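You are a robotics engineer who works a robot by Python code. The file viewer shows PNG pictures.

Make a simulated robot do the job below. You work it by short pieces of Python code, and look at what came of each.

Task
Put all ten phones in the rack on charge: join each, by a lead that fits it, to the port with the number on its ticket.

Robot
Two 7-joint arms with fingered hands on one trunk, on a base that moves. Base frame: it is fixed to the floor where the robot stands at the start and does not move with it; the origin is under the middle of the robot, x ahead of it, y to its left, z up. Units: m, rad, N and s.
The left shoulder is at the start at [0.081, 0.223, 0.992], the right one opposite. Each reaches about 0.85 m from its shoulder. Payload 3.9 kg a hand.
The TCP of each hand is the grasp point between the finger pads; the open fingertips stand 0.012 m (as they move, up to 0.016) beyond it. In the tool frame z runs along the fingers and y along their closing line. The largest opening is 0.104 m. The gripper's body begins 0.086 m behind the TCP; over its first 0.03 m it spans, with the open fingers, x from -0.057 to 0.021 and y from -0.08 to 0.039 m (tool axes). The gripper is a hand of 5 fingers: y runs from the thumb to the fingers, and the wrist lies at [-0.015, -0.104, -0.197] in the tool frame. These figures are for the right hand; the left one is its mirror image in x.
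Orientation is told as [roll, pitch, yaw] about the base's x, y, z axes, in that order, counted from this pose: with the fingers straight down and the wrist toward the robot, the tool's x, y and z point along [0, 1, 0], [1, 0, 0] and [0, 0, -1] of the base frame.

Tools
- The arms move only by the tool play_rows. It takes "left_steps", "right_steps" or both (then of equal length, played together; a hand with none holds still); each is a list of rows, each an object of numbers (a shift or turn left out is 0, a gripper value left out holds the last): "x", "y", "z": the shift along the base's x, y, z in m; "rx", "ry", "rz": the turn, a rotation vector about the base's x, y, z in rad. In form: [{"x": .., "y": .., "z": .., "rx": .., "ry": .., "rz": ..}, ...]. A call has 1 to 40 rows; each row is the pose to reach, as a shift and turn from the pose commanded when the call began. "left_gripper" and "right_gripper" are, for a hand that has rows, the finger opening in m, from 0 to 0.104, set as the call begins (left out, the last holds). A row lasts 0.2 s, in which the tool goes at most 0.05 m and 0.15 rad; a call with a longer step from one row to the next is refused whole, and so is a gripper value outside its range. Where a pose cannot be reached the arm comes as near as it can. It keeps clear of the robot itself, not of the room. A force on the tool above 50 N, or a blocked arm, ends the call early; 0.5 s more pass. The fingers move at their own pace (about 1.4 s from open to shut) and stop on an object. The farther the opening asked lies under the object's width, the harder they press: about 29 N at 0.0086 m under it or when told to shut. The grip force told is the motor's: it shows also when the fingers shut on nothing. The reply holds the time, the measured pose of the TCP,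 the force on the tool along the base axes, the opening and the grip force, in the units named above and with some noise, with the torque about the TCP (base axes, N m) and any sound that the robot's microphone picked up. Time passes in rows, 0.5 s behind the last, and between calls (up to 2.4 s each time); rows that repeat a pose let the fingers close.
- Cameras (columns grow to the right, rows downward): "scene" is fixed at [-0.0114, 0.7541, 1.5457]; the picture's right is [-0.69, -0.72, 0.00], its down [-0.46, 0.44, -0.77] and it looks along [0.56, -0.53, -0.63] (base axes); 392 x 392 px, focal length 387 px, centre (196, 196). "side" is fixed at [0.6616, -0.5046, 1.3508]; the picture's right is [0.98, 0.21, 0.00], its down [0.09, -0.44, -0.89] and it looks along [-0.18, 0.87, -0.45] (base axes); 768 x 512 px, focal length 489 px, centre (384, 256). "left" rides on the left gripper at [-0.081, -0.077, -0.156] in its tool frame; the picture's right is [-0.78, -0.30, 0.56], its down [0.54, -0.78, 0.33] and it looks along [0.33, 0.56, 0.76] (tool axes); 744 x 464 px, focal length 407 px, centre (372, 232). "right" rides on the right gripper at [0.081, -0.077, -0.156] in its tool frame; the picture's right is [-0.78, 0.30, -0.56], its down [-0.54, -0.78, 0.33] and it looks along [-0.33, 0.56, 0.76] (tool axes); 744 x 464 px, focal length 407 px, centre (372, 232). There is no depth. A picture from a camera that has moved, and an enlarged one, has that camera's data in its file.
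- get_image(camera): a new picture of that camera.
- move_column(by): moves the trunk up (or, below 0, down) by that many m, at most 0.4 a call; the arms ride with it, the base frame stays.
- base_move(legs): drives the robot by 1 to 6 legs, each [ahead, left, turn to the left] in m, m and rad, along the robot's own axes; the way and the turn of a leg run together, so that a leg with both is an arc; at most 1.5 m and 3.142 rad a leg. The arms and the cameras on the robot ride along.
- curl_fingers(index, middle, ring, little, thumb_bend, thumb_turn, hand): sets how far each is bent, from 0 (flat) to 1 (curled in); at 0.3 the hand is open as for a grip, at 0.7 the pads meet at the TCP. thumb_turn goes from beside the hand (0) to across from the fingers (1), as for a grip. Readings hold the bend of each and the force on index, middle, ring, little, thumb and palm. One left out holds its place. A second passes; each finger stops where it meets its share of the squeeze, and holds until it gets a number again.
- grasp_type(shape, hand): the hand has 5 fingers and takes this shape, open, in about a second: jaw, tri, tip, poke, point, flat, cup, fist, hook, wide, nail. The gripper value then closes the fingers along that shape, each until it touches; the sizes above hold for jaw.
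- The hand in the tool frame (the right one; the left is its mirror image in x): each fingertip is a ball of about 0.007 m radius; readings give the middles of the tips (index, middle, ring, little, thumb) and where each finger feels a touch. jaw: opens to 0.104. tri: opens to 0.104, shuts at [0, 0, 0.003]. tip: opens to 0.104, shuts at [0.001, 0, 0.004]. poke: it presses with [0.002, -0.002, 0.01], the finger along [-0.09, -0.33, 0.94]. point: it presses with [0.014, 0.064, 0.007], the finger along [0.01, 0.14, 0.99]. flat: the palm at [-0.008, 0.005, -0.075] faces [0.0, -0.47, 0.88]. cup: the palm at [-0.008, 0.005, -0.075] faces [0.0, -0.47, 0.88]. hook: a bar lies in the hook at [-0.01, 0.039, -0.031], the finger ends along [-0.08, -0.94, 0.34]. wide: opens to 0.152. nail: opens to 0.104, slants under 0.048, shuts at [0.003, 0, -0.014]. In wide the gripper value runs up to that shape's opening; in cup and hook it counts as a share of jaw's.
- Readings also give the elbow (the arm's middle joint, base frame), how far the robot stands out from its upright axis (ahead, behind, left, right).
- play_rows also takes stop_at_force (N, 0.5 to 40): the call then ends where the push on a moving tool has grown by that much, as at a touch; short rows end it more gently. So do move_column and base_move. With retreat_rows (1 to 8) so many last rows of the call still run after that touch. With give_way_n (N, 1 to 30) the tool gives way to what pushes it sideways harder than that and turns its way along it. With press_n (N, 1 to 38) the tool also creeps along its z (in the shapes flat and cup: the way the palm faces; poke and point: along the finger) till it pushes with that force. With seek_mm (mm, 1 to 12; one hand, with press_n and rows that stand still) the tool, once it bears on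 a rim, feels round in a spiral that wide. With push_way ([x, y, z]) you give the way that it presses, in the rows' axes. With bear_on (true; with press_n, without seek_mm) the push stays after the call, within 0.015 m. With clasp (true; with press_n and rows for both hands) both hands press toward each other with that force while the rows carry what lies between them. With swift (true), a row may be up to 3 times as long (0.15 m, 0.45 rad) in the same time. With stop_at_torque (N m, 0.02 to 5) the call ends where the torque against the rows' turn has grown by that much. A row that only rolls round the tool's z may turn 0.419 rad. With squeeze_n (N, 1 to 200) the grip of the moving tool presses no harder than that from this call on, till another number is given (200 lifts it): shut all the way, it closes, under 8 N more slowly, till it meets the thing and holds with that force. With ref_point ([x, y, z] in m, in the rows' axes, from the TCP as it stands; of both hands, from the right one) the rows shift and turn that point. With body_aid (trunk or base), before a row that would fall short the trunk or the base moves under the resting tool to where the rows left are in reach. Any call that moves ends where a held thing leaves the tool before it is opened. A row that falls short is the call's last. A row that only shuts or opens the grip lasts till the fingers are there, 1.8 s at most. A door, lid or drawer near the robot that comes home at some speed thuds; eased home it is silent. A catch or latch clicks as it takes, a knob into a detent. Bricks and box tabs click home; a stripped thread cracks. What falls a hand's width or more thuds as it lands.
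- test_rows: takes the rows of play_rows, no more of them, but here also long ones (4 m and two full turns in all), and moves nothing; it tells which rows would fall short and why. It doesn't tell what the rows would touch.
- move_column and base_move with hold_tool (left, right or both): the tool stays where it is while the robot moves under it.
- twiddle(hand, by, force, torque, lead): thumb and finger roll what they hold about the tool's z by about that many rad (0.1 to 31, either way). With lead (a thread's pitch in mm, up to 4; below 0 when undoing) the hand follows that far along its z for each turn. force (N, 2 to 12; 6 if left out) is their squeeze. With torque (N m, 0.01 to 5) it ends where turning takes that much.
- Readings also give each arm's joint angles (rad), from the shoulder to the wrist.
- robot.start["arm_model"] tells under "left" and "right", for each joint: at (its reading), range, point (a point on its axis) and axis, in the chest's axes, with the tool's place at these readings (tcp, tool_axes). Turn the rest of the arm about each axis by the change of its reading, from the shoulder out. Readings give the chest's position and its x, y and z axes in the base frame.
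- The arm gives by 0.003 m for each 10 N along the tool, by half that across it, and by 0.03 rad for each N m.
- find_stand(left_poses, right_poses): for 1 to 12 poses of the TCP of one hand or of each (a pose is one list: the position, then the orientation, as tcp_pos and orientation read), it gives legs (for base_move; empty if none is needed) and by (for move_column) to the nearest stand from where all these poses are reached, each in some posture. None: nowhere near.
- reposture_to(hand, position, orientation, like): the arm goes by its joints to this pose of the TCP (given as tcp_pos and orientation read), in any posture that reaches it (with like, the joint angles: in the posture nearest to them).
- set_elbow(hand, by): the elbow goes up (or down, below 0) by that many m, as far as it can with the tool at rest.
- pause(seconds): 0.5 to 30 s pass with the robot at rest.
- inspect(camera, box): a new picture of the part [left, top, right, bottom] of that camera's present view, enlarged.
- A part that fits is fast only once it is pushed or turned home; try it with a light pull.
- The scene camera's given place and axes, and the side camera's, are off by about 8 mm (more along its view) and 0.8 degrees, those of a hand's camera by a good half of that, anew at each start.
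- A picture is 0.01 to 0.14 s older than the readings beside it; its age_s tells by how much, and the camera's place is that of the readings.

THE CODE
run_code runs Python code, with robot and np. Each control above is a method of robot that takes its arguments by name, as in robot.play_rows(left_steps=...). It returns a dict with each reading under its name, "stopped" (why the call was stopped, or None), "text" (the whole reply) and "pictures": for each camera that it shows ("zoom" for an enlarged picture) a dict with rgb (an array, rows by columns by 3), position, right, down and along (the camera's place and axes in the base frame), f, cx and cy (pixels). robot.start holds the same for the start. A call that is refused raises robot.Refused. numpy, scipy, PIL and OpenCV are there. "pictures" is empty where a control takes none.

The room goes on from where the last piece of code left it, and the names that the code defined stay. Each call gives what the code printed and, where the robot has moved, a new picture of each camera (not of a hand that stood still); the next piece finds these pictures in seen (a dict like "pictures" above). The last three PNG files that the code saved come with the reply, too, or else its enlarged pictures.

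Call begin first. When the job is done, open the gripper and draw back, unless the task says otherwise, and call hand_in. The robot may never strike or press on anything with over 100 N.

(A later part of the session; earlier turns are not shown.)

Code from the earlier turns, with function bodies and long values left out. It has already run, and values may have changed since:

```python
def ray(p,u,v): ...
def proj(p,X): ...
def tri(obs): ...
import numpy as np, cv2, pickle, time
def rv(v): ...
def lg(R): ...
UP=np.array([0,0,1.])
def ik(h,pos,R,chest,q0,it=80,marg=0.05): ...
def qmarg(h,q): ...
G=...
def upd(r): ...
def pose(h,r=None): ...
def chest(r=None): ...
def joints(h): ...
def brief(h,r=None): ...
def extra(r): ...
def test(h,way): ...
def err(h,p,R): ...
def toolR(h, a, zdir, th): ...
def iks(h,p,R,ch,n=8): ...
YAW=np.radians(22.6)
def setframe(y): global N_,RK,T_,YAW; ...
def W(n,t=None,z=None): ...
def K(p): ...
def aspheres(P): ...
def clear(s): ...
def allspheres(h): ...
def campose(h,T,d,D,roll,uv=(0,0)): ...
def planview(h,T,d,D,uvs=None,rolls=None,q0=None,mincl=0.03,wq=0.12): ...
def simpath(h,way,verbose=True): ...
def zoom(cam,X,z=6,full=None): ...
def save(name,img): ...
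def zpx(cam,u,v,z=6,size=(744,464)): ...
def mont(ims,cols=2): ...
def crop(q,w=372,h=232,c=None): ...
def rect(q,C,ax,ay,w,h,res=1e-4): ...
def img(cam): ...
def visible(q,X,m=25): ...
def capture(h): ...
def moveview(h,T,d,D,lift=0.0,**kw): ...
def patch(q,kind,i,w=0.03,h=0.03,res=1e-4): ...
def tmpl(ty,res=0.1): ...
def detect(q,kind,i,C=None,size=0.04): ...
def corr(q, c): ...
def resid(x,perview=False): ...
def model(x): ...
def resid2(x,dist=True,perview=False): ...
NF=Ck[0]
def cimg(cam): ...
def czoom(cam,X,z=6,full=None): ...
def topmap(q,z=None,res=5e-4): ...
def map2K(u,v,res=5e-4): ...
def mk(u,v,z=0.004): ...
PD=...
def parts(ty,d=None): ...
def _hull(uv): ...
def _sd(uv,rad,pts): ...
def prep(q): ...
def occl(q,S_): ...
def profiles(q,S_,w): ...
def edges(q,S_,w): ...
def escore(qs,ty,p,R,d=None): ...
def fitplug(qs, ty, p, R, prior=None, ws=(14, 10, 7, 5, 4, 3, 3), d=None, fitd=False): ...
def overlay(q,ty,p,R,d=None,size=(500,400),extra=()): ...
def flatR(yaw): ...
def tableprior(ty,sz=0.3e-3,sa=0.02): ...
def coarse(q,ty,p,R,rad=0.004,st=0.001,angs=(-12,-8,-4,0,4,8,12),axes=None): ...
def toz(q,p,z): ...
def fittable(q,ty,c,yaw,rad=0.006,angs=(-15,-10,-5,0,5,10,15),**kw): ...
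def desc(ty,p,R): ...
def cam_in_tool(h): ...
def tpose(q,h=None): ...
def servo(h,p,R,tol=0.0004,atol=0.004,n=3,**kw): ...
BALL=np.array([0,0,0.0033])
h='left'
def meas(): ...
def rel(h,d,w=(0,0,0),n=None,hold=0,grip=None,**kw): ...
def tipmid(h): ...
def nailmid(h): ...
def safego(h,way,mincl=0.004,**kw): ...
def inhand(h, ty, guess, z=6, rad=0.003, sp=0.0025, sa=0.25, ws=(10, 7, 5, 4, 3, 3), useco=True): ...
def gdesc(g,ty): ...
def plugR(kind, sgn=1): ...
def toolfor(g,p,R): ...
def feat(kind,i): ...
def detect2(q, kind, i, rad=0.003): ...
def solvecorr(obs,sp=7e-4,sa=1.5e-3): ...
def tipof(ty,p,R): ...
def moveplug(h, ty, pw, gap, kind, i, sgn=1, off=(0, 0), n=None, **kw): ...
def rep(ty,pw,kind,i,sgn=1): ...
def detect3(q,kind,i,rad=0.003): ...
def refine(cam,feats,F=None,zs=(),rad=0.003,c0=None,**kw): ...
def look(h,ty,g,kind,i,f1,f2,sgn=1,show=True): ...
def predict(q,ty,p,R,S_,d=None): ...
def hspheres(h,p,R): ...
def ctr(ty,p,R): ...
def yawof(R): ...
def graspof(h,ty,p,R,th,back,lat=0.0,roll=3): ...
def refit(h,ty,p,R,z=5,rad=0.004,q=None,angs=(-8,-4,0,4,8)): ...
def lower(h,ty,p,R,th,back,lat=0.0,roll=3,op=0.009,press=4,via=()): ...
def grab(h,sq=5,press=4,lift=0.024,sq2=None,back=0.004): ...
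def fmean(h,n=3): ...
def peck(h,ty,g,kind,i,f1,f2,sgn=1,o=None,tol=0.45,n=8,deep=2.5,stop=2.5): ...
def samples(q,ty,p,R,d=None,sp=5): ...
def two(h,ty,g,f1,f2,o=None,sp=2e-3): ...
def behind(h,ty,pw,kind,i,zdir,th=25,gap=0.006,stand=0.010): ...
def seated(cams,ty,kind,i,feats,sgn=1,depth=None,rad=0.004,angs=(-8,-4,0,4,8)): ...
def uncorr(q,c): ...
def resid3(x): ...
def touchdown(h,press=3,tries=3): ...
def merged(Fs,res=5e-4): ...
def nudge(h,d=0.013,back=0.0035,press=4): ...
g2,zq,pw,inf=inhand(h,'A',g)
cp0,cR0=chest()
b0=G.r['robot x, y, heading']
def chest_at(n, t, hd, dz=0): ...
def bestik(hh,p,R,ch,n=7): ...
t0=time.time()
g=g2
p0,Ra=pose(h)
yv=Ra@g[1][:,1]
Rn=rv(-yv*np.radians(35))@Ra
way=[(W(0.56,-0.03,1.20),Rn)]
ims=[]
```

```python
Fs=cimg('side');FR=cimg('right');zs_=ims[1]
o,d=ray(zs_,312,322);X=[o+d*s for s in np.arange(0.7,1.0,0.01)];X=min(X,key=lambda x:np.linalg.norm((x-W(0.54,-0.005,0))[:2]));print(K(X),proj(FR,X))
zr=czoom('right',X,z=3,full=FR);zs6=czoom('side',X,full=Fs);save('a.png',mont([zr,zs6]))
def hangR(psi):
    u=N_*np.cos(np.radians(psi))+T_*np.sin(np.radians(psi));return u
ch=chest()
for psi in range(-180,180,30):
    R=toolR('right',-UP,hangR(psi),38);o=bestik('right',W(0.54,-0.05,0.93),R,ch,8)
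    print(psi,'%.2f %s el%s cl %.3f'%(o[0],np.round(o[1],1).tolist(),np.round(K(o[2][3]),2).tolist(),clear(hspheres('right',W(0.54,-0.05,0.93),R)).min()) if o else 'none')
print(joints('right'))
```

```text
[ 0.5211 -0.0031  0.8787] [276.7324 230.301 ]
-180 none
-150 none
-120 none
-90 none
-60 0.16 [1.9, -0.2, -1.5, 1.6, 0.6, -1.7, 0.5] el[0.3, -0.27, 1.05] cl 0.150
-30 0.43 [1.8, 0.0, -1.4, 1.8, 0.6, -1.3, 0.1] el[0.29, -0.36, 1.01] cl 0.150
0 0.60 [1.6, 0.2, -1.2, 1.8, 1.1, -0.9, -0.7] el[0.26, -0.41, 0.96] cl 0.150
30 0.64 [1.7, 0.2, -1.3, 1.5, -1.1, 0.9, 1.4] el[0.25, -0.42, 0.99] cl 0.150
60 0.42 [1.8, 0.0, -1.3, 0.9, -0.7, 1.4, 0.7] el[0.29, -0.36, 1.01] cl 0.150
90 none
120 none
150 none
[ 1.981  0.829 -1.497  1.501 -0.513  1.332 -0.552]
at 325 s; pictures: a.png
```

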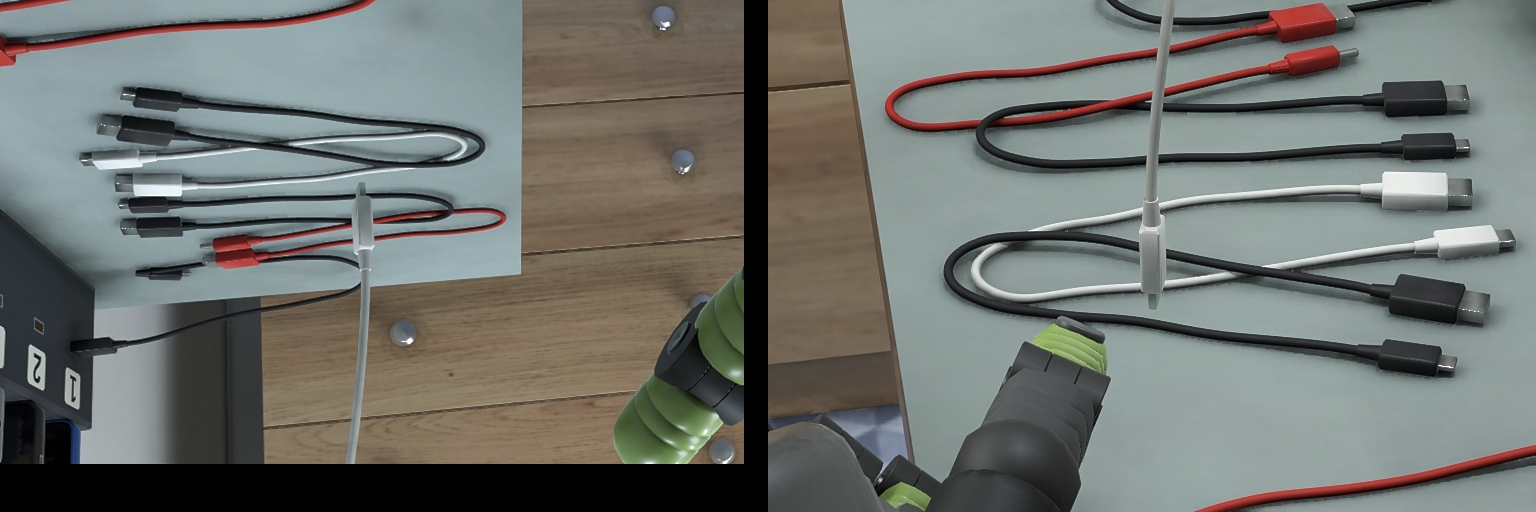

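```python
def hangpose(psi):
    u=hangR(psi);return np.array([-UP,u,np.cross(-UP,u)]).T
def fithang(qs,ty,c,psis=range(0,180,15),rad=0.012,tilt=None):
    # c: rough centre. Search each view by itself, triangulate, then fit all together
    best=[]
    for psi in psis:
        R=hangpose(psi) if tilt is None else tilt@hangpose(psi);p=c+R[:,0]*PD[ty][0]*5e-4;obs=[];s=0
        for q in qs:
            s1,p1,R1=coarse(q,ty,p,R,rad,axes=[R])[0];obs.append((q,*proj(q,p1)));s+=s1
        p1=tri(obs)[0] if len(qs)>1 else p1;best.append((s,p1,R))
    res=[]
    for s,p,R in sorted(best,key=lambda b:-b[0])[:3]:
        res.append(fitplug(qs,ty,p,R,lambda a,b:np.r_[(a-p)/3e-3,lg(b@R.T)/0.15],ws=(8,6,4,3,3)))
    return max(res,key=lambda r:r[2]['score'])
def hdesc(ty,p,R):
    y=K(R[:,1]);return 'centre %s axis %s psi %.0f'%(K(ctr(ty,p,R)),np.round(K(R[:,0]),2),np.degrees(np.arctan2(y[1],y[0]))%180)
G.clip=None
X=tri([(zr,363,220),(zs6,385,258)]);print(K(X[0]),X[1]);X=X[0]
zr=czoom('right',X,full=FR);pC,RC,inf=fithang([zr,zs6],'C',X,rad=0.004);print(hdesc('C',pC,RC),inf)
ims=[overlay(q,'C',pC,RC,size=(372,400)) for q in(zr,zs6)]
p0,Ra=pose(h);cc=ctr('C',pC,RC);rot=rv(-UP*np.radians(35));ax=np.r_[cc[:2],0]
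r=safego(h,[(ax+rot@(p0-ax)+UP*0.03,rot@Ra)],step=0.008,ast=0.04,hold=6);print(brief(h))
X=cc+UP*0.03;zr=czoom('right',X);zs6=czoom('side',X);pC,RC,inf=fithang([zr,zs6],'C',X);print(hdesc('C',pC,RC),inf)
save('a.png',mont(ims+[overlay(q,'C',pC,RC,size=(372,400)) for q in(zr,zs6)],4))
```

```text
[0.5248 0.013  0.8677] [array([ 2.2, -0.5]), array([ 2.9, -0.7])]
centre [0.5247 0.0134 0.87  ] axis [ 0.04 -0.02 -1.  ] psi 84 {'d': array([22. , 11.5,  6.5,  6.5,  8.3,  2.5,  1.1]), 'n': 68, 'inl': 0.6764705882352942, 'score': np.float32(9.598696)}
left p=[0.5025 0.172  1.228 ] o=[-1.134 -0.053  0.363] F=[-0.05, -0.01, -0.06] gap=0.0104 grip=4.7 ff=[4.1, 0.0, 0.1, 0.0, 4.2, 0.0] q=[2.108, 1.021, -0.885, 1.918, 1.482, -1.271, 1.768] stop=None
centre [0.5217 0.0212 0.8974] axis [ 0.   -0.02 -1.  ] psi 72 {'d': array([22. , 11.5,  6.5,  6.5,  8.3,  2.5,  1.1]), 'n': 70, 'inl': 0.8285714285714286, 'score': np.float32(11.157959)}
at 331 s; pictures: scene, left, side, a.png
```

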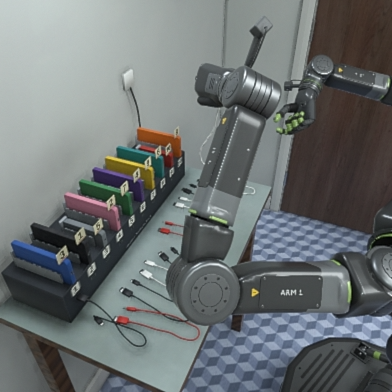

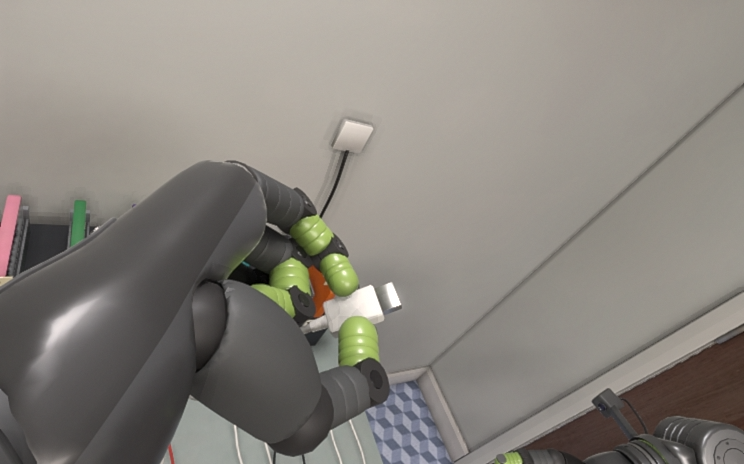

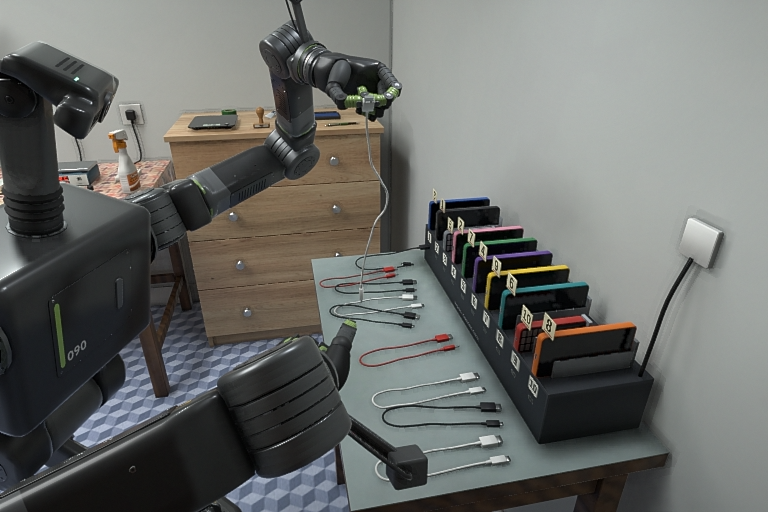

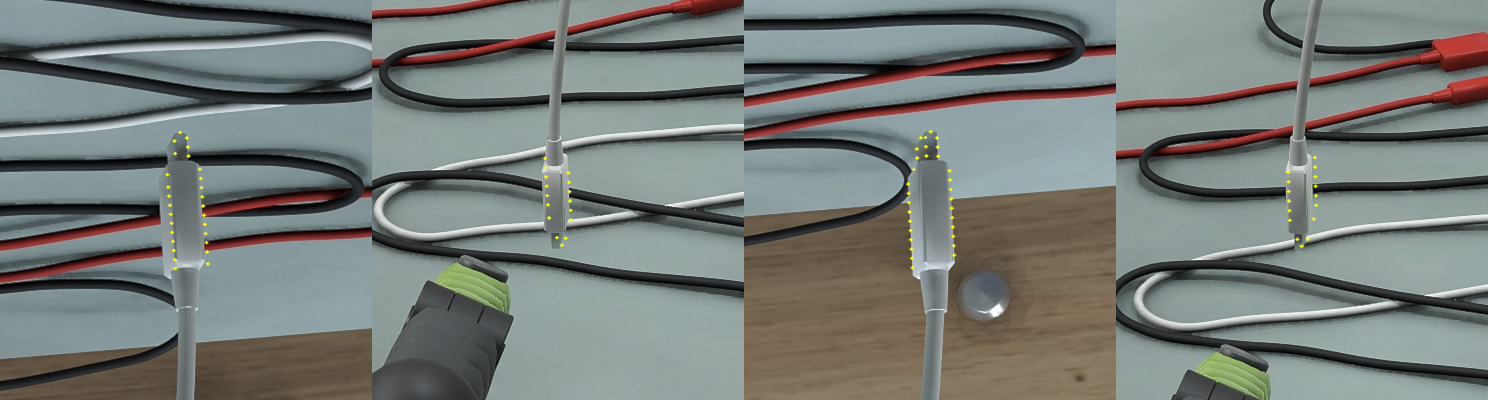

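```python
def range_at(hh,c,th=38,ch=None,psis=range(-100,131,15)):
    ch=ch or chest();s='';qs=[np.array([1.8,0.1,-1.4,1.6,0.6,-1.4,0.2]),np.array([1.7,0.2,-1.3,1.4,-1.0,1.1,1.2])]
    for psi in psis:
        R=toolR(hh,-UP,hangR(psi),th);b=None
        for j,q0 in enumerate(qs):
            q,e,P=ik(hh,c-R@BALL,R,ch,q0,it=50)
            if e<2e-3:b=max(b or 0,qmarg(hh,q))
        s+=' %d:%s'%(psi,'%.2f'%b if b else '-')
    return s
for c_ in [(0.52,0.0,0.92),(0.52,-0.15,0.92),(0.46,-0.15,0.92),(0.46,-0.05,0.92),(0.52,-0.25,0.92),(0.52,-0.15,1.0),(0.46,-0.2,0.87)]:
    print(c_,range_at('right',W(*c_)))
```

```text
(0.52, 0.0, 0.92)  -100:- -85:- -70:- -55:0.07 -40:0.21 -25:0.34 -10:0.45 5:0.53 20:0.59 35:0.57 50:0.49 65:0.35 80:0.10 95:- 110:- 125:-
(0.52, -0.15, 0.92)  -100:0.08 -85:0.19 -70:0.29 -55:0.43 -40:0.52 -25:0.49 -10:0.53 5:0.63 20:0.80 35:0.86 50:0.66 65:0.35 80:- 95:- 110:- 125:-
(0.46, -0.15, 0.92)  -100:0.08 -85:0.18 -70:0.26 -55:0.36 -40:0.30 -25:0.27 -10:0.30 5:0.40 20:0.55 35:0.74 50:0.76 65:0.49 80:0.22 95:- 110:- 125:-
(0.46, -0.05, 0.92)  -100:- -85:- -70:0.09 -55:0.23 -40:0.38 -25:0.39 -10:0.37 5:0.42 20:0.54 35:0.70 50:0.72 65:0.62 80:0.38 95:0.06 110:- 125:-
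(0.52, -0.25, 0.92)  -100:0.13 -85:0.22 -70:0.34 -55:0.51 -40:0.46 -25:0.48 -10:0.57 5:0.71 20:0.91 35:0.74 50:0.46 65:0.12 80:- 95:- 110:- 125:-
(0.52, -0.15, 1.0)  -100:0.07 -85:0.20 -70:0.32 -55:0.45 -40:0.59 -25:0.56 -10:0.60 5:0.71 20:0.87 35:0.82 50:0.58 65:0.26 80:- 95:- 110:- 125:-
(0.46, -0.2, 0.87)  -100:0.10 -85:0.17 -70:0.22 -55:0.32 -40:0.24 -25:0.23 -10:0.29 5:0.42 20:0.58 35:0.78 50:0.69 65:0.43 80:0.16 95:- 110:- 125:-
at 331 s; pictures: none, as the robot has not moved
```

```python
lib6=r'''
def fitplug(qs,ty,p,R,prior=None,ws=(14,10,7,5,4,3,3),d=None,fitd=False,vs=None,off0=None):
    p=np.array(p,float);R=np.array(R);d=np.array(PD[ty] if d is None else d,float);d0=d.copy();nv=len(qs);[prep(q) for q in qs]
    off=np.zeros((nv,2)) if off0 is None else np.array(off0,float)
    sc_=[q['f']/((p-q['position'])@q['along']) for q in qs]
    sh=lambda q,o:dict(q,cx=q['cx']+o[0],cy=q['cy']+o[1])
    for w in ws:
        E=[]
        for k,q in enumerate(qs):
            qq=sh(q,off[k]);S_=samples(qq,ty,p,R,d,sp=float(np.clip(sc_[k]*4e-4,2,5)));S_=S_[occl(qq,S_)]
            if len(S_)==0:continue
            ww=max(2,min(w,int(round(w*sc_[k]/8000+0.5))))
            o,g=edges(qq,S_,ww);m=g>2.5;E.append((k,qq,S_[m],(S_[m,6:8]*S_[m,4:6]).sum(1)+o[m],np.minimum(g[m]/10,1)))
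        nd=7 if fitd else 0
        def f(x):
            p2=p+x[:3]*1e-3;R2=rv(x[3:6]*0.05)@R;d2=d+(x[6:13] if fitd else 0);do=x[6+nd:].reshape(-1,2) if vs is not None else np.zeros((nv,2))
            r=[(predict(q,ty,p2,R2,S_,d2)+S_[:,4:6]@do[k]-t)*wt for k,q,S_,t,wt in E]
            return np.concatenate(r) if r else np.zeros(0),p2,R2,d2,off+do
        x=np.zeros(6+nd+(2*nv if vs is not None else 0));sc=max(0.8,w/5)
        def full(x):
            r,p2,R2,d2,o2=f(x);pr=[x[:6]*0.05]
            if prior is not None:pr.append(np.asarray(prior(p2,R2))*2.5)
            if fitd:pr.append((d2-d0)/0.5)
            if vs is not None:pr.append((o2/(np.array(vs)*sc_)[:,None]).ravel()*2.5)
            return r,np.concatenate(pr)
        for it in range(3):
            r,pr=full(x);wt=1/np.sqrt(1+(r/sc)**2);J=[]
            for i in range(len(x)):
                y=x.copy();y[i]+=1e-3;r2,pr2=full(y);J.append(np.r_[(r2-r)*wt,pr2-pr]/1e-3)
            J=np.array(J).T;x=x-np.linalg.lstsq(J,np.r_[r*wt,pr],rcond=None)[0]
        r,p,R,d,off=f(x)
    q2=[sh(q,o) for q,o in zip(qs,off)]
    return p,R,dict(d=d,n=len(r),inl=float((np.abs(r)<1).mean()) if len(r) else 0,score=escore(q2,ty,p,R,d),off=off,qs=q2)
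def fithang(qs,ty,c,psis=range(0,180,15),rad=0.012,vs=None,sp=4e-3):
    best=[];vs=vs or [0.0003 if q['cam'] in('side','scene') else 0.001 for q in qs]
    for psi in psis:
        R=hangpose(psi);p=c+R[:,0]*PD[ty][0]*5e-4;obs=[];s=0
        for q in qs:
            s1,p1,R1=coarse(q,ty,p,R,rad,axes=[R])[0];obs.append((q,*proj(q,p1)));s+=s1
        if len(qs)>1:p1=tri(obs)[0]
        best.append((s,p1,R,[np.array(o[1:])-proj(o[0],p1) for o in obs]))
    res=[]
    for s,p,R,off in sorted(best,key=lambda b:-b[0])[:4]:
        res.append(fitplug(qs,ty,p,R,lambda a,b:np.r_[(a-p)/sp,lg(b@R.T)/[0.08,0.08,0.2]],ws=(8,6,4,3,3),vs=vs,off0=off))
    return max(res,key=lambda r:r[2]['score'])
'''
open('lib6.py','w').write(lib6);exec(lib6)
pC,RC,inf=fithang([zr,zs6],'C',X);print(hdesc('C',pC,RC),inf['inl'],inf['off'])
cc=ctr('C',pC,RC);tgt=W(0.48,-0.06,0.92);p0,Ra=pose(h);rot=rv(UP*np.radians(35));ax=np.r_[cc[:2],0]
way=[(ax+rot@(p0-ax)+tgt-cc,rot@Ra)];simpath(h,way)
r=safego(h,way,step=0.008,ast=0.04,hold=6);print(brief(h))
upd(robot.grasp_type(shape='tip',hand='right'))
Rg=toolR('right',-UP,hangR(75),38);pg=tgt-Rg@BALL
way=[(pg-hangR(75)*0.12,Rg),(pg-hangR(75)*0.05,Rg)];simpath('right',way);print(test('right',way)[:300])
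```

```text
centre [0.5207 0.0198 0.8976] axis [ 0.   -0.01 -1.  ] psi 72 0.9540816326530612 [[-4.441   1.3364]
 [-0.287   0.0909]]
sim maxerr 0.000 minmarg 0.10 clear 0.237 other 0.265 [ 2.32  0.57 -1.05  1.91  0.95 -1.9   2.38]
left p=[0.5206 0.1085 1.2507] o=[-1.134 -0.051  0.971] F=[0.12, 0.02, -0.29] gap=0.0104 grip=4.2 ff=[5.0, 0.0, 0.0, 0.0, 4.9, 0.0] q=[2.409, 0.599, -1.164, 1.906, 1.03, -1.831, 2.435] stop=None
sim maxerr 0.000 minmarg 0.30 clear 0.142 other 0.205 [ 1.8   0.21 -1.41  1.14 -0.58  1.63  0.58]
every row is in reach
right fingertips at the last pose, as now bent (base frame): [[0.415, 0.08, 0.92], [0.481, 0.055, 0.957], [0.484, 0.06, 0.975], [0.484, 0.061, 0.988], [0.531, 0.096, 0.92]]
at 337 s; pictures: scene, right, left, side
```

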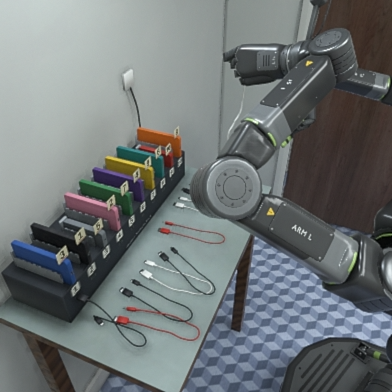

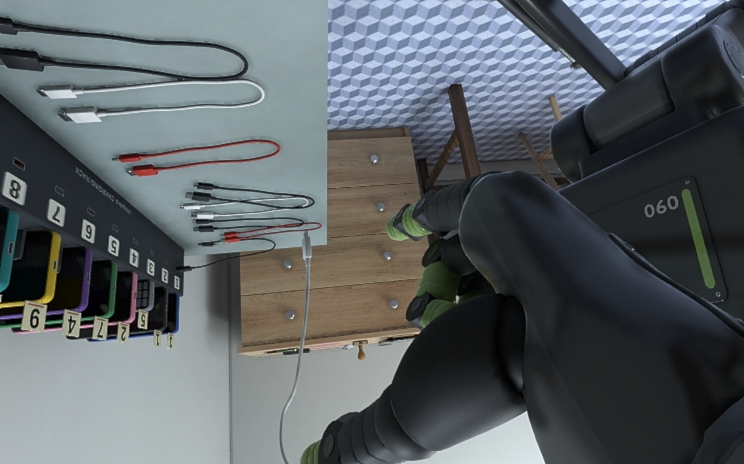

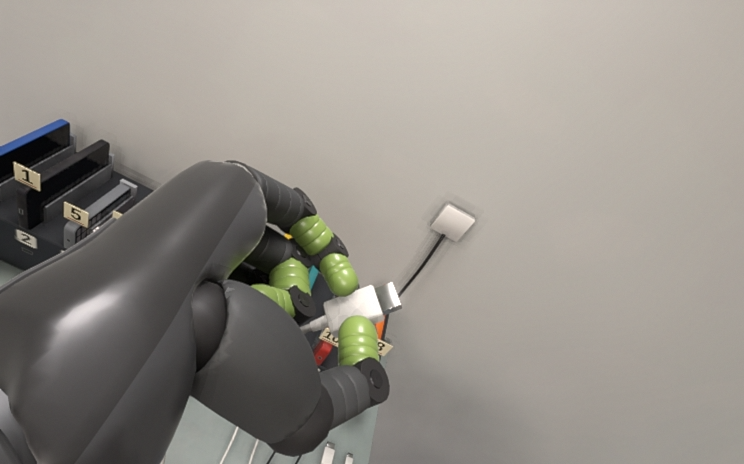

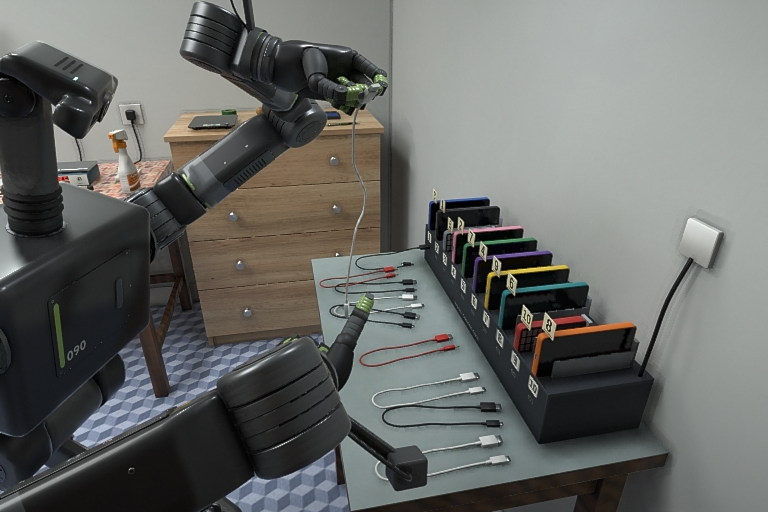

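```python
zr=czoom('right',tgt);zs6=czoom('side',tgt);pC,RC,inf=fithang([zr,zs6],'C',tgt,rad=0.015);print(hdesc('C',pC,RC),inf['inl'],inf['off'])
def psiof(R):y=K(R[:,1]);return np.degrees(np.arctan2(y[1],y[0]))%180
def hanggrasp(ty,p,R,psi,back=0.0115,th=38):
    Rg=toolR('right',-UP,hangR(psi),th);return p-R[:,0]*back-Rg@(BALL+[0,-0.0003,0]),Rg
psi=min(psiof(RC),80);pg,Rg=hanggrasp('C',pC,RC,psi);u=hangR(psi)
r=safego('right',[(pg-u*0.12,Rg),(pg-u*0.04,Rg)],grip=0.03,hold=2,squeeze_n=8);print(brief('right'),r['right_fingertips'][::4])
cc=ctr('C',pC,RC);z2=czoom('right',cc);zs6=czoom('side',cc);p2,R2,inf=fithang([z2,zr],'C',cc,rad=0.005);print(hdesc('C',p2,R2),inf['inl'],inf['off'])
save('a.png',mont([overlay(q,'C',p2,R2,size=(500,464)) for q in inf['qs']+[zs6]],3))
```

```text
centre [ 0.4837 -0.0656  0.9222] axis [ 0.    0.02 -1.  ] psi 73 0.90625 [[-3.5374  0.1284]
 [-0.2036  0.0041]]
right p=[0.4748 0.0921 0.9254] o=[-0.907 -0.001 -3.039] F=[0.21, 0.2, -0.26] gap=0.0309 grip=0.1 ff=[0.0, 0.1, 0.1, 0.0, 0.0, 0.0] q=[2.018, 0.209, -1.773, 1.161, -0.258, 1.494, 0.419] stop=None [[-0.0001, 0.0216, 0.0034], [0.0001, -0.0234, 0.0025]]
centre [ 0.4845 -0.0608  0.9202] axis [ 0.    0.02 -1.  ] psi 71 0.8833333333333333 [[-4.483  -1.395 ]
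 [ 0.7817  2.6299]]
at 345 s; pictures: scene, right, side, a.png
```

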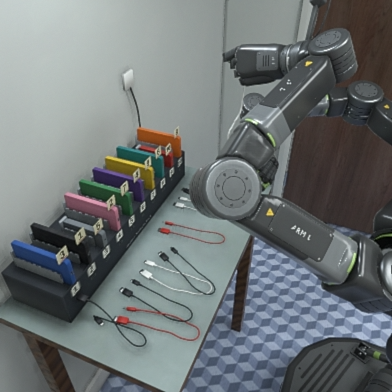

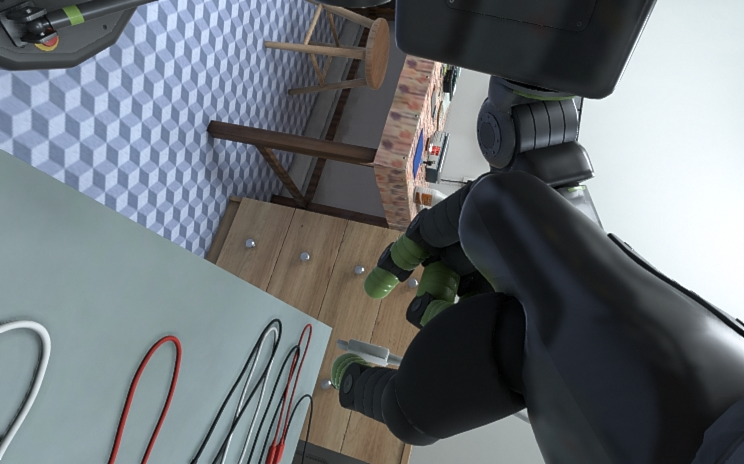

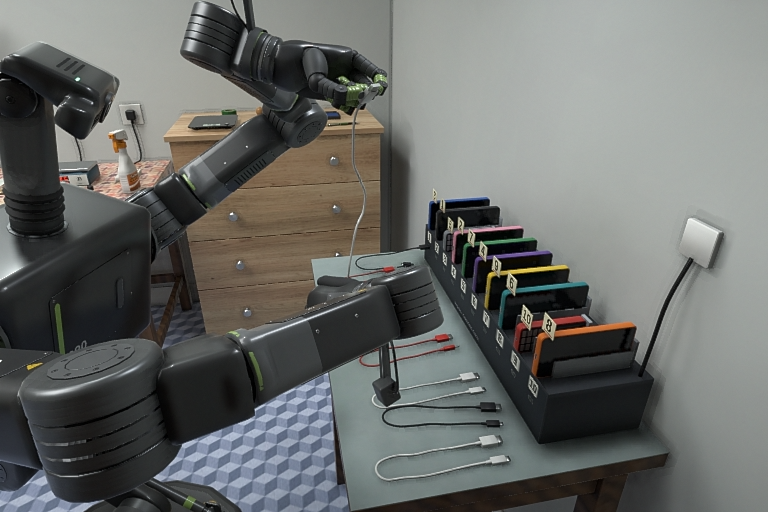

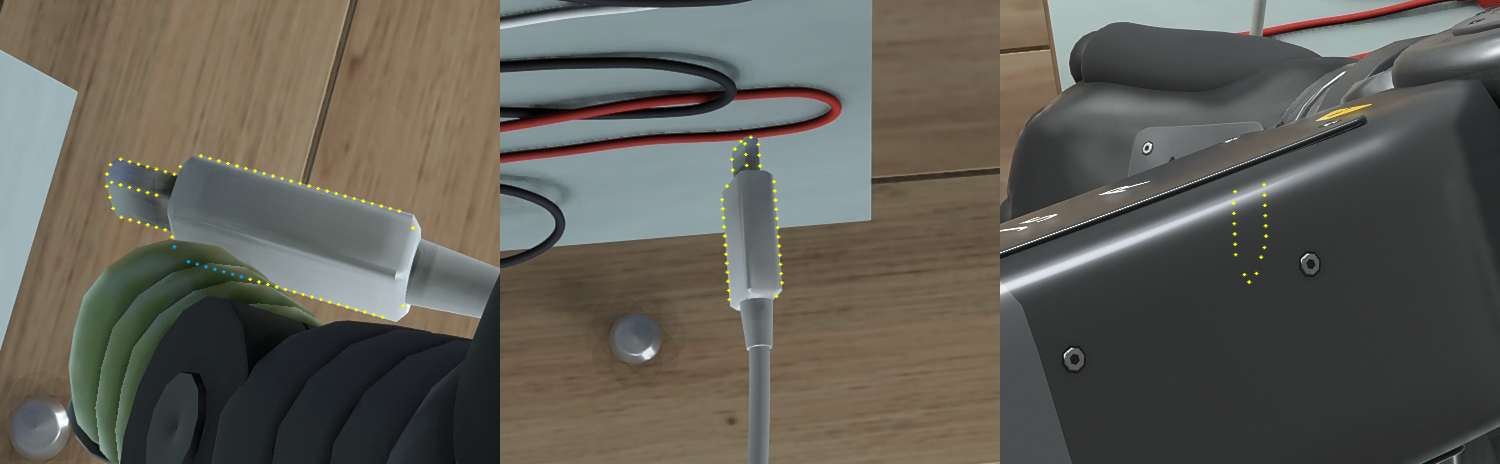

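```python
qs=inf['qs'];X,res=tri([(zs6,*proj(zs6,ctr('C',pC,RC))),(z2,*proj(qs[0],ctr('C',p2,R2)))]);print(K(X),res)
p3,R3,i3=fitplug([z2],'C',p2,R2,lambda a,b:np.r_[(a-p2)/8e-3,lg(b@R2.T)/0.05],ws=(6,4,3,3,3));print('single',hdesc('C',p3,R3))
pC=X+R2[:,0]*0.011;RC=R2;psi=psiof(RC);pg,Rg=hanggrasp('C',pC,RC,psi);u=hangR(psi)
pt,Rt=tpose(cimg('right'));rel('right',pg-u*0.012-pt,lg(Rg@Rt.T),n=6,hold=2)
z3=czoom('right',X);p4,R4,inf=fithang([z3,z2],'C',X,psis=[psi-10,psi,psi+10],rad=0.004,vs=[0.0003,0.001]);print(hdesc('C',p4,R4),inf['inl'],inf['off'])
p5,R5,i5=fitplug([z3],'C',p4,R4,lambda a,b:np.r_[(a-p4)/8e-3,lg(b@R4.T)/0.05],ws=(6,4,3,3,3));print('single',hdesc('C',p5,R5))
save('a.png',overlay(z3,'C',p5,R5,size=(744,464)))
```

```text
[ 0.4843 -0.0619  0.9199] [array([ 0.7, -0.3]), array([-0. , -2.4])]
single centre [ 0.4846 -0.066   0.921 ] axis [ 0.    0.01 -1.  ] psi 72
centre [ 0.4834 -0.0667  0.9212] axis [-0.  0. -1.] psi 73 0.9275862068965517 [[ 0.5769 -1.1235]
 [-4.8879 12.5149]]
single centre [ 0.4833 -0.0659  0.9211] axis [-0.   -0.01 -1.  ] psi 73
at 347 s; pictures: scene, right, side, a.png
```

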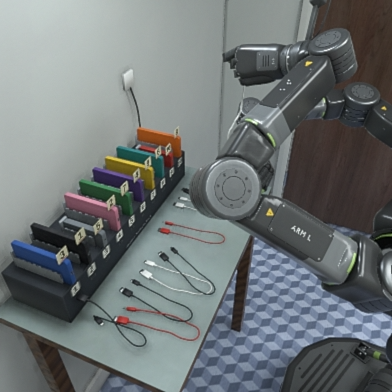

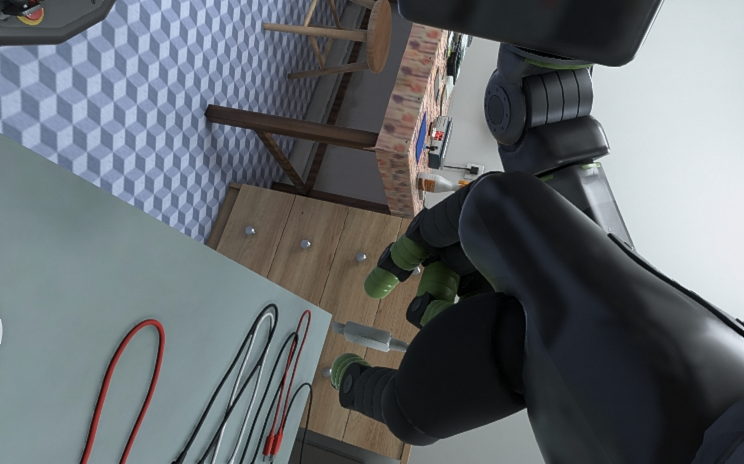

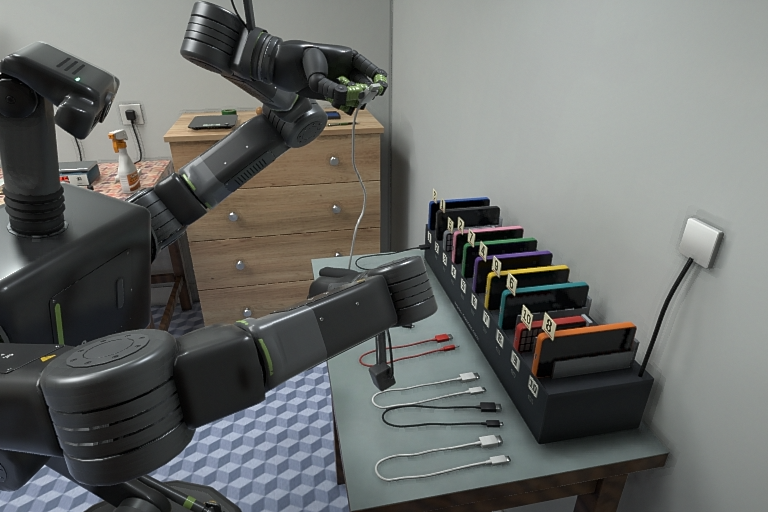

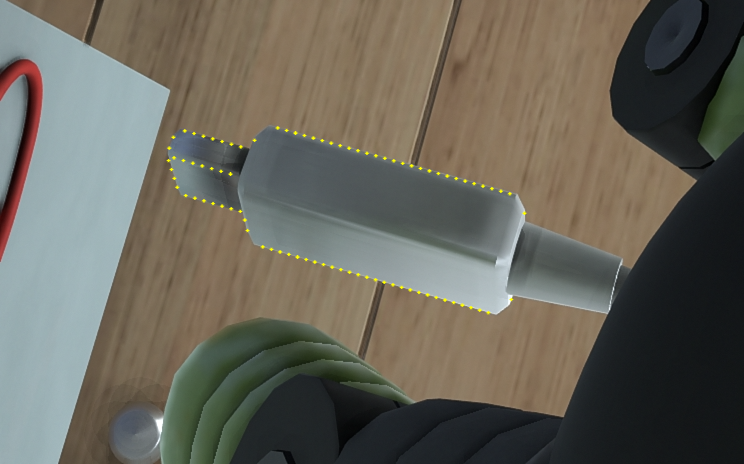

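```python
def single(hh,ty,p,R,rad=0.005,sp=8e-3,sa=0.06,z=6):
    q=cimg(hh);zq=czoom(hh,ctr(ty,p,R)+R[:,0]*0.003,full=q,z=z);res=[]
    for s,p1,R1 in coarse(zq,ty,p,R,rad,axes=[R,rv(zq['along']*0.07)@R,rv(-zq['along']*0.07)@R])[:2]:
        res.append(fitplug([zq],ty,p1,R1,lambda a,b:np.r_[(a-p1)/sp,lg(b@R.T)/sa],ws=(8,6,4,3,3,3)))
    p1,R1,inf=max(res,key=lambda r:r[2]['score']);return p1,R1,inf,zq,q
pC,RC=p5,R5
for k in range(2):
    pg,Rg=hanggrasp('C',pC,RC,psiof(RC));pt,Rt=tpose(cimg('right'));e=pg-pt;print(np.round(Rt.T@e*1000,1))
    if np.linalg.norm(e)<0.0012:break
    rel('right',e,lg(Rg@Rt.T),n=4,hold=2);pC,RC,inf,zq,q=single('right','C',pC,RC);print(hdesc('C',pC,RC),inf['inl'])
pt,Rt=tpose(cimg('right'));gs=(Rt.T@(pC-pt),Rt.T@RC);print(gdesc(gs,'C'));a=overlay(zq,'C',pC,RC,size=(744,464))
r=rel('right',[0,0,0],n=1,hold=7,grip=0.0,squeeze_n=12);print(brief('right'),r['right_fingertips'][::4],r.get('right_touch'))
gs,zq,pw,inf=inhand('right','C',gs);print(gdesc(gs,'C'),inf['inl'])
save('a.png',mont([a,overlay(zq,'C',*pw,size=(744,464))]))
```

```text
[-5.9 -1.6  4.7]
centre [ 0.4823 -0.0654  0.9217] axis [-0.   -0.01 -1.  ] psi 73 0.9440993788819876
[-0.5  0.7  1. ]
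centre [ 0.484  -0.0647  0.9219] axis [-0.   -0.01 -1.  ] psi 73 0.9371069182389937
c(tool) [-0.3  0.   4. ] axis [ 0.793 -0.005  0.609] y [-0.609 -0.004  0.793]
right p=[0.4705 0.1288 0.924 ] o=[-0.904 -0.001 -3.024] F=[-0.07, -0.07, -0.01] gap=0.0037 grip=12.4 ff=[10.1, 0.0, 0.0, 0.1, 10.1, 0.0] q=[2.004, 0.112, -1.756, 1.087, -0.26, 1.487, 0.435] stop=None [[0.0026, 0.0066, 0.0046], [0.0013, -0.0089, 0.0027]] [[0.0022, 0.0024, 0.004], None, None, None, [0.0004, -0.0041, 0.0035]]
c(tool) [ 0.5 -0.2  3.6] axis [ 0.805 -0.119  0.581] y [-0.585  0.002  0.811] 0.6777777777777778
at 353 s; pictures: scene, right, side, a.png
```

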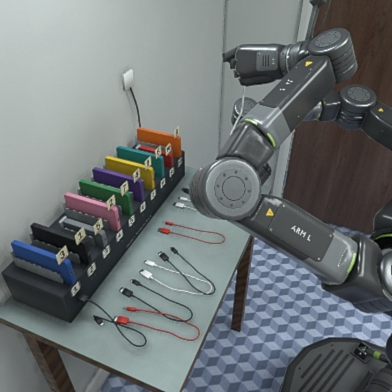

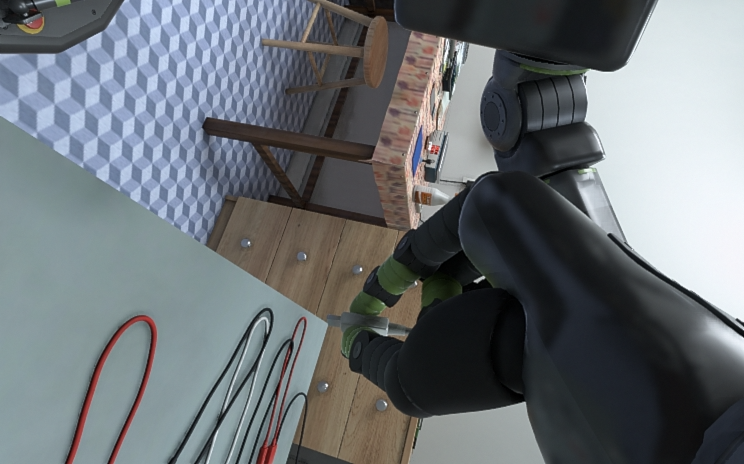

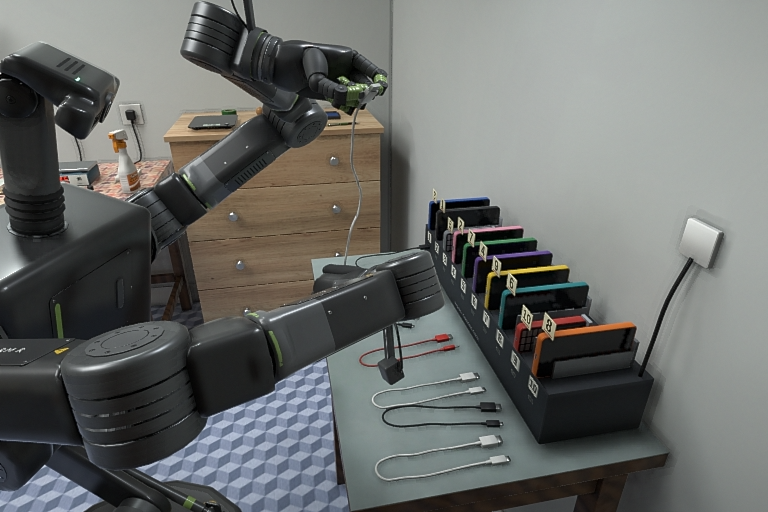

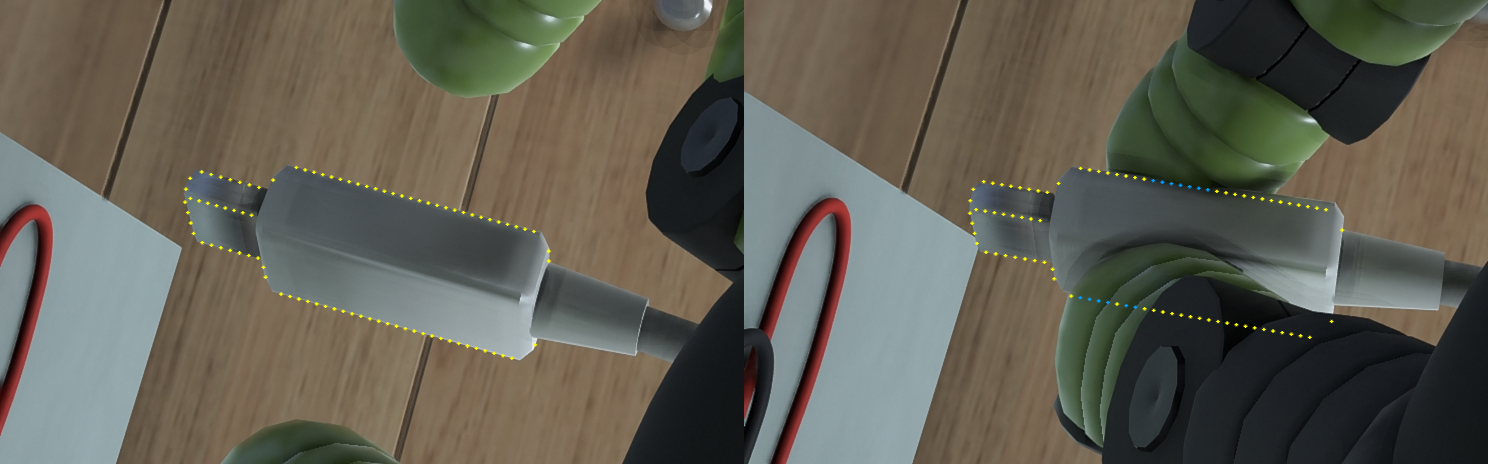

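```python
gA=g;cp0,cR0=chest();b0=G.r['robot x, y, heading']
pL,RL=toolfor(gA,feat('P',6),plugR('P'))
def sgnfor(gs,hh='right'):
    # choose the plug's roll at the phone so that the hand comes from above
    return max((1,-1),key=lambda s:-toolfor(gs,np.zeros(3),plugR('S',s))[1][2,2])
sg=sgnfor(gs);pR,RR=toolfor(gs,feat('S',8),plugR('S',sg));print(sg,K(RR.T))
def fam(hh,p,R,ch,q0):
    q,e,P=ik(hh,p,R,ch,q0,it=70);return (qmarg(hh,q) if e<2e-3 else -e*10),q,P
qL=np.array([1.8,0.6,-1.5,1.5,0.9,-1.7,2.6]);qR=np.array([2.0,0.2,-2.0,1.3,-2.0,1.6,-0.3])
for nb in (0.0,0.05):
  for hd in (-23,0):
    for tb in (-0.3,-0.2,-0.12,-0.05,0.05):
        ch=chest_at(nb,tb,hd);a=fam('left',pL,RL,ch,qL);b=fam('right',pR,RR,ch,qR)
        print(nb,hd,tb,'L %.2f'%a[0],np.round(a[1],1),'R %.2f'%b[0],np.round(b[1],1))
```

```text
-1 [[ 0.8052 -0.0973  0.5849]
 [-0.1187 -0.9929 -0.0018]
 [ 0.581  -0.068  -0.8111]]
0.0 -23 -0.3 L 0.16 [ 1.3  1.2 -0.9  1.6  0.6 -1.8  2.3] R -6.58 [ 2.  -0.4 -1.8  0.1 -2.   1.9 -0.4]
0.0 -23 -0.2 L -0.12 [ 1.4  1.  -1.1  1.6  0.6 -2.   2.4] R -5.34 [ 1.9 -0.4 -1.8  0.1 -2.1  1.8 -0.7]
0.0 -23 -0.12 L -0.18 [ 1.6  0.8 -1.4  1.5  0.7 -2.   2.6] R -4.39 [ 1.9 -0.4 -1.8  0.1 -2.1  1.7 -0.8]
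0.0 -23 -0.05 L -0.17 [ 1.7  0.6 -1.5  1.4  0.8 -2.   2.7] R -3.56 [ 1.9 -0.4 -1.8  0.1 -2.1  1.6 -0.9]
0.0 -23 0.05 L -0.29 [ 1.7  0.3 -1.4  1.   0.7 -2.   2.6] R -2.37 [ 1.9 -0.4 -1.8  0.1 -2.1  1.4 -1. ]
0.0 0 -0.3 L 0.20 [ 1.4  0.4 -0.8  1.2  0.1 -1.8  1.9] R -3.37 [ 1.9 -0.4 -1.9  0.1 -2.   1.8 -0.5]
0.0 0 -0.2 L 0.12 [ 1.4  0.2 -0.8  1.1  0.  -1.9  2. ] R -2.30 [ 1.9 -0.4 -1.9  0.1 -2.   1.8 -0.6]
0.0 0 -0.12 L 0.11 [ 1.5 -0.  -0.9  0.9  0.  -1.9  2.1] R -1.24 [ 1.9 -0.4 -1.9  0.2 -2.1  1.7 -0.6]
0.0 0 -0.05 L 0.16 [ 1.6 -0.2 -1.   0.7  0.1 -1.8  2.2] R 0.23 [ 2.1 -0.2 -1.9  0.7 -1.9  1.7 -0.4]
0.0 0 0.05 L -0.64 [ 1.7 -0.4 -1.2  0.4  0.3 -1.8  2.4] R 0.30 [ 2.1  0.1 -2.   1.1 -1.9  1.7 -0.4]
0.05 -23 -0.3 L 0.12 [ 1.2  1.3 -0.9  1.8  0.7 -1.9  2.4] R -5.20 [ 2.1 -0.4 -1.7  0.5 -2.   2.  -0.2]
0.05 -23 -0.2 L -0.18 [ 1.6  1.1 -1.4  1.8  0.8 -2.   2.6] R -4.03 [ 2.  -0.4 -1.7  0.5 -2.   1.9 -0.4]
0.05 -23 -0.12 L -0.13 [ 1.8  0.9 -1.7  1.7  1.  -2.   2.8] R -3.42 [ 2.  -0.4 -1.7  0.4 -2.1  1.8 -0.5]
0.05 -23 -0.05 L -0.07 [ 1.9  0.7 -1.8  1.6  1.1 -2.   2.9] R -2.43 [ 2.  -0.4 -1.7  0.4 -2.1  1.7 -0.6]
0.05 -23 0.05 L -0.06 [ 1.9  0.4 -1.8  1.3  1.2 -2.   3. ] R -0.46 [ 2.  -0.4 -1.8  0.7 -2.   1.6 -0.6]
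0.05 0 -0.3 L 0.07 [ 1.3  0.5 -0.9  1.4  0.2 -1.9  2.1] R -2.70 [ 2.  -0.4 -1.8  0.4 -2.   2.  -0.3]
0.05 0 -0.2 L -0.24 [ 1.5  0.4 -1.1  1.4  0.4 -2.   2.3] R -2.14 [ 2.  -0.4 -1.8  0.2 -2.   1.8 -0.5]
0.05 0 -0.12 L -0.26 [ 1.6  0.2 -1.3  1.2  0.5 -2.   2.4] R 0.10 [ 2.1 -0.3 -1.9  0.8 -1.8  1.8 -0.3]
0.05 0 -0.05 L -0.29 [ 1.6 -0.  -1.2  1.1  0.4 -2.   2.5] R 0.21 [ 2.2 -0.1 -2.   1.1 -1.8  1.8 -0.2]
0.05 0 0.05 L -0.31 [ 1.6 -0.4 -1.1  0.6  0.2 -1.9  2.4] R 0.25 [ 2.2  0.2 -2.   1.4 -1.9  1.8 -0.2]
at 353 s; pictures: none, as the robot has not moved
```

```python
def basek():
    b=G.r['robot x, y, heading'];k=K([b[0],b[1],0]);return np.array([k[0],k[1],np.degrees(b[2]-YAW)])
def baseto(n,t,hd,**kw):
    b=G.r['robot x, y, heading'];d=rv(-UP*b[2])@(W(n,t,0)-[b[0],b[1],0])
    r=upd(robot.base_move(legs=[[float(d[0]),float(d[1]),float(YAW+np.radians(hd)-b[2])]],**kw));print('base',np.round(basek(),3),r['stopped'],extra(r));return r
p0,Ra=pose('left');r=safego('left',[(p0+W(0,0.03,-0.07),Ra)],step=0.012)
baseto(0.0,-0.1,0)
print(brief('left'));print(brief('right'));print(K(pose('left')[0]),K(pose('right')[0]))
c,info=refine('scene',[('P',2),('P',3),('P',4),('P',5),('P',6),('P',7),('S',1),('S',2),('S',3),('S',4),('S',5),('S',6),('S',8)],rad=0.022,sp=0.01,sa=0.015);print(info)
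```

```text
base [ 0.022 -0.099 -0.313] None []
left p=[0.4785 0.2377 1.1814] o=[-1.132 -0.049  1.366] F=[0.6, -0.3, -0.7] gap=0.0104 grip=4.2 ff=[4.9, 0.1, 0.1, 0.0, 4.7, 0.0] q=[2.271, 0.742, -1.173, 2.168, 0.983, -1.824, 2.546] stop=None
right p=[0.4434 0.2165 0.923 ] o=[-0.904 -0.001 -2.626] F=[-0.8, -0.4, 0.7] gap=0.0035 grip=12.1 ff=[10.1, 0.0, 0.0, 0.0, 10.1, 0.0] q=[1.988, 0.11, -1.761, 1.082, -0.264, 1.487, 0.424] stop=None
[0.5335 0.0297 1.1814] [0.4928 0.0241 0.923 ]
([('P2', 29, [-1.8, 9.1]), ('P3', 15, [-1.8, 9.6]), ('P4', 19, [-1.7, 10.1]), ('P5', 7, [-1.7, 10.4]), ('P6', 9, [-1.7, 10.9]), ('P7', 2, [-8.8, -37.9]), ('S1', 60, [-1.2, 8.5]), ('S2', 17, [-1.2, 9.0]), ('S3', 60, [-46.3, -52.8]), ('S4', 29, [-1.3, 10.0]), ('S5', 6, [-46.7, -50.7]), ('S6', 17, [-1.3, 11.1]), ('S8', 29, [46.8, 36.1]), 'dropped', 'dropped'], np.float64(0.2), [13.0, -32.7, -4.3, -8.2, -27.0, -76.8])
at 357 s; pictures: scene, right, left, side, 924_zoom.png, 925_zoom.png, 926_zoom.png
```

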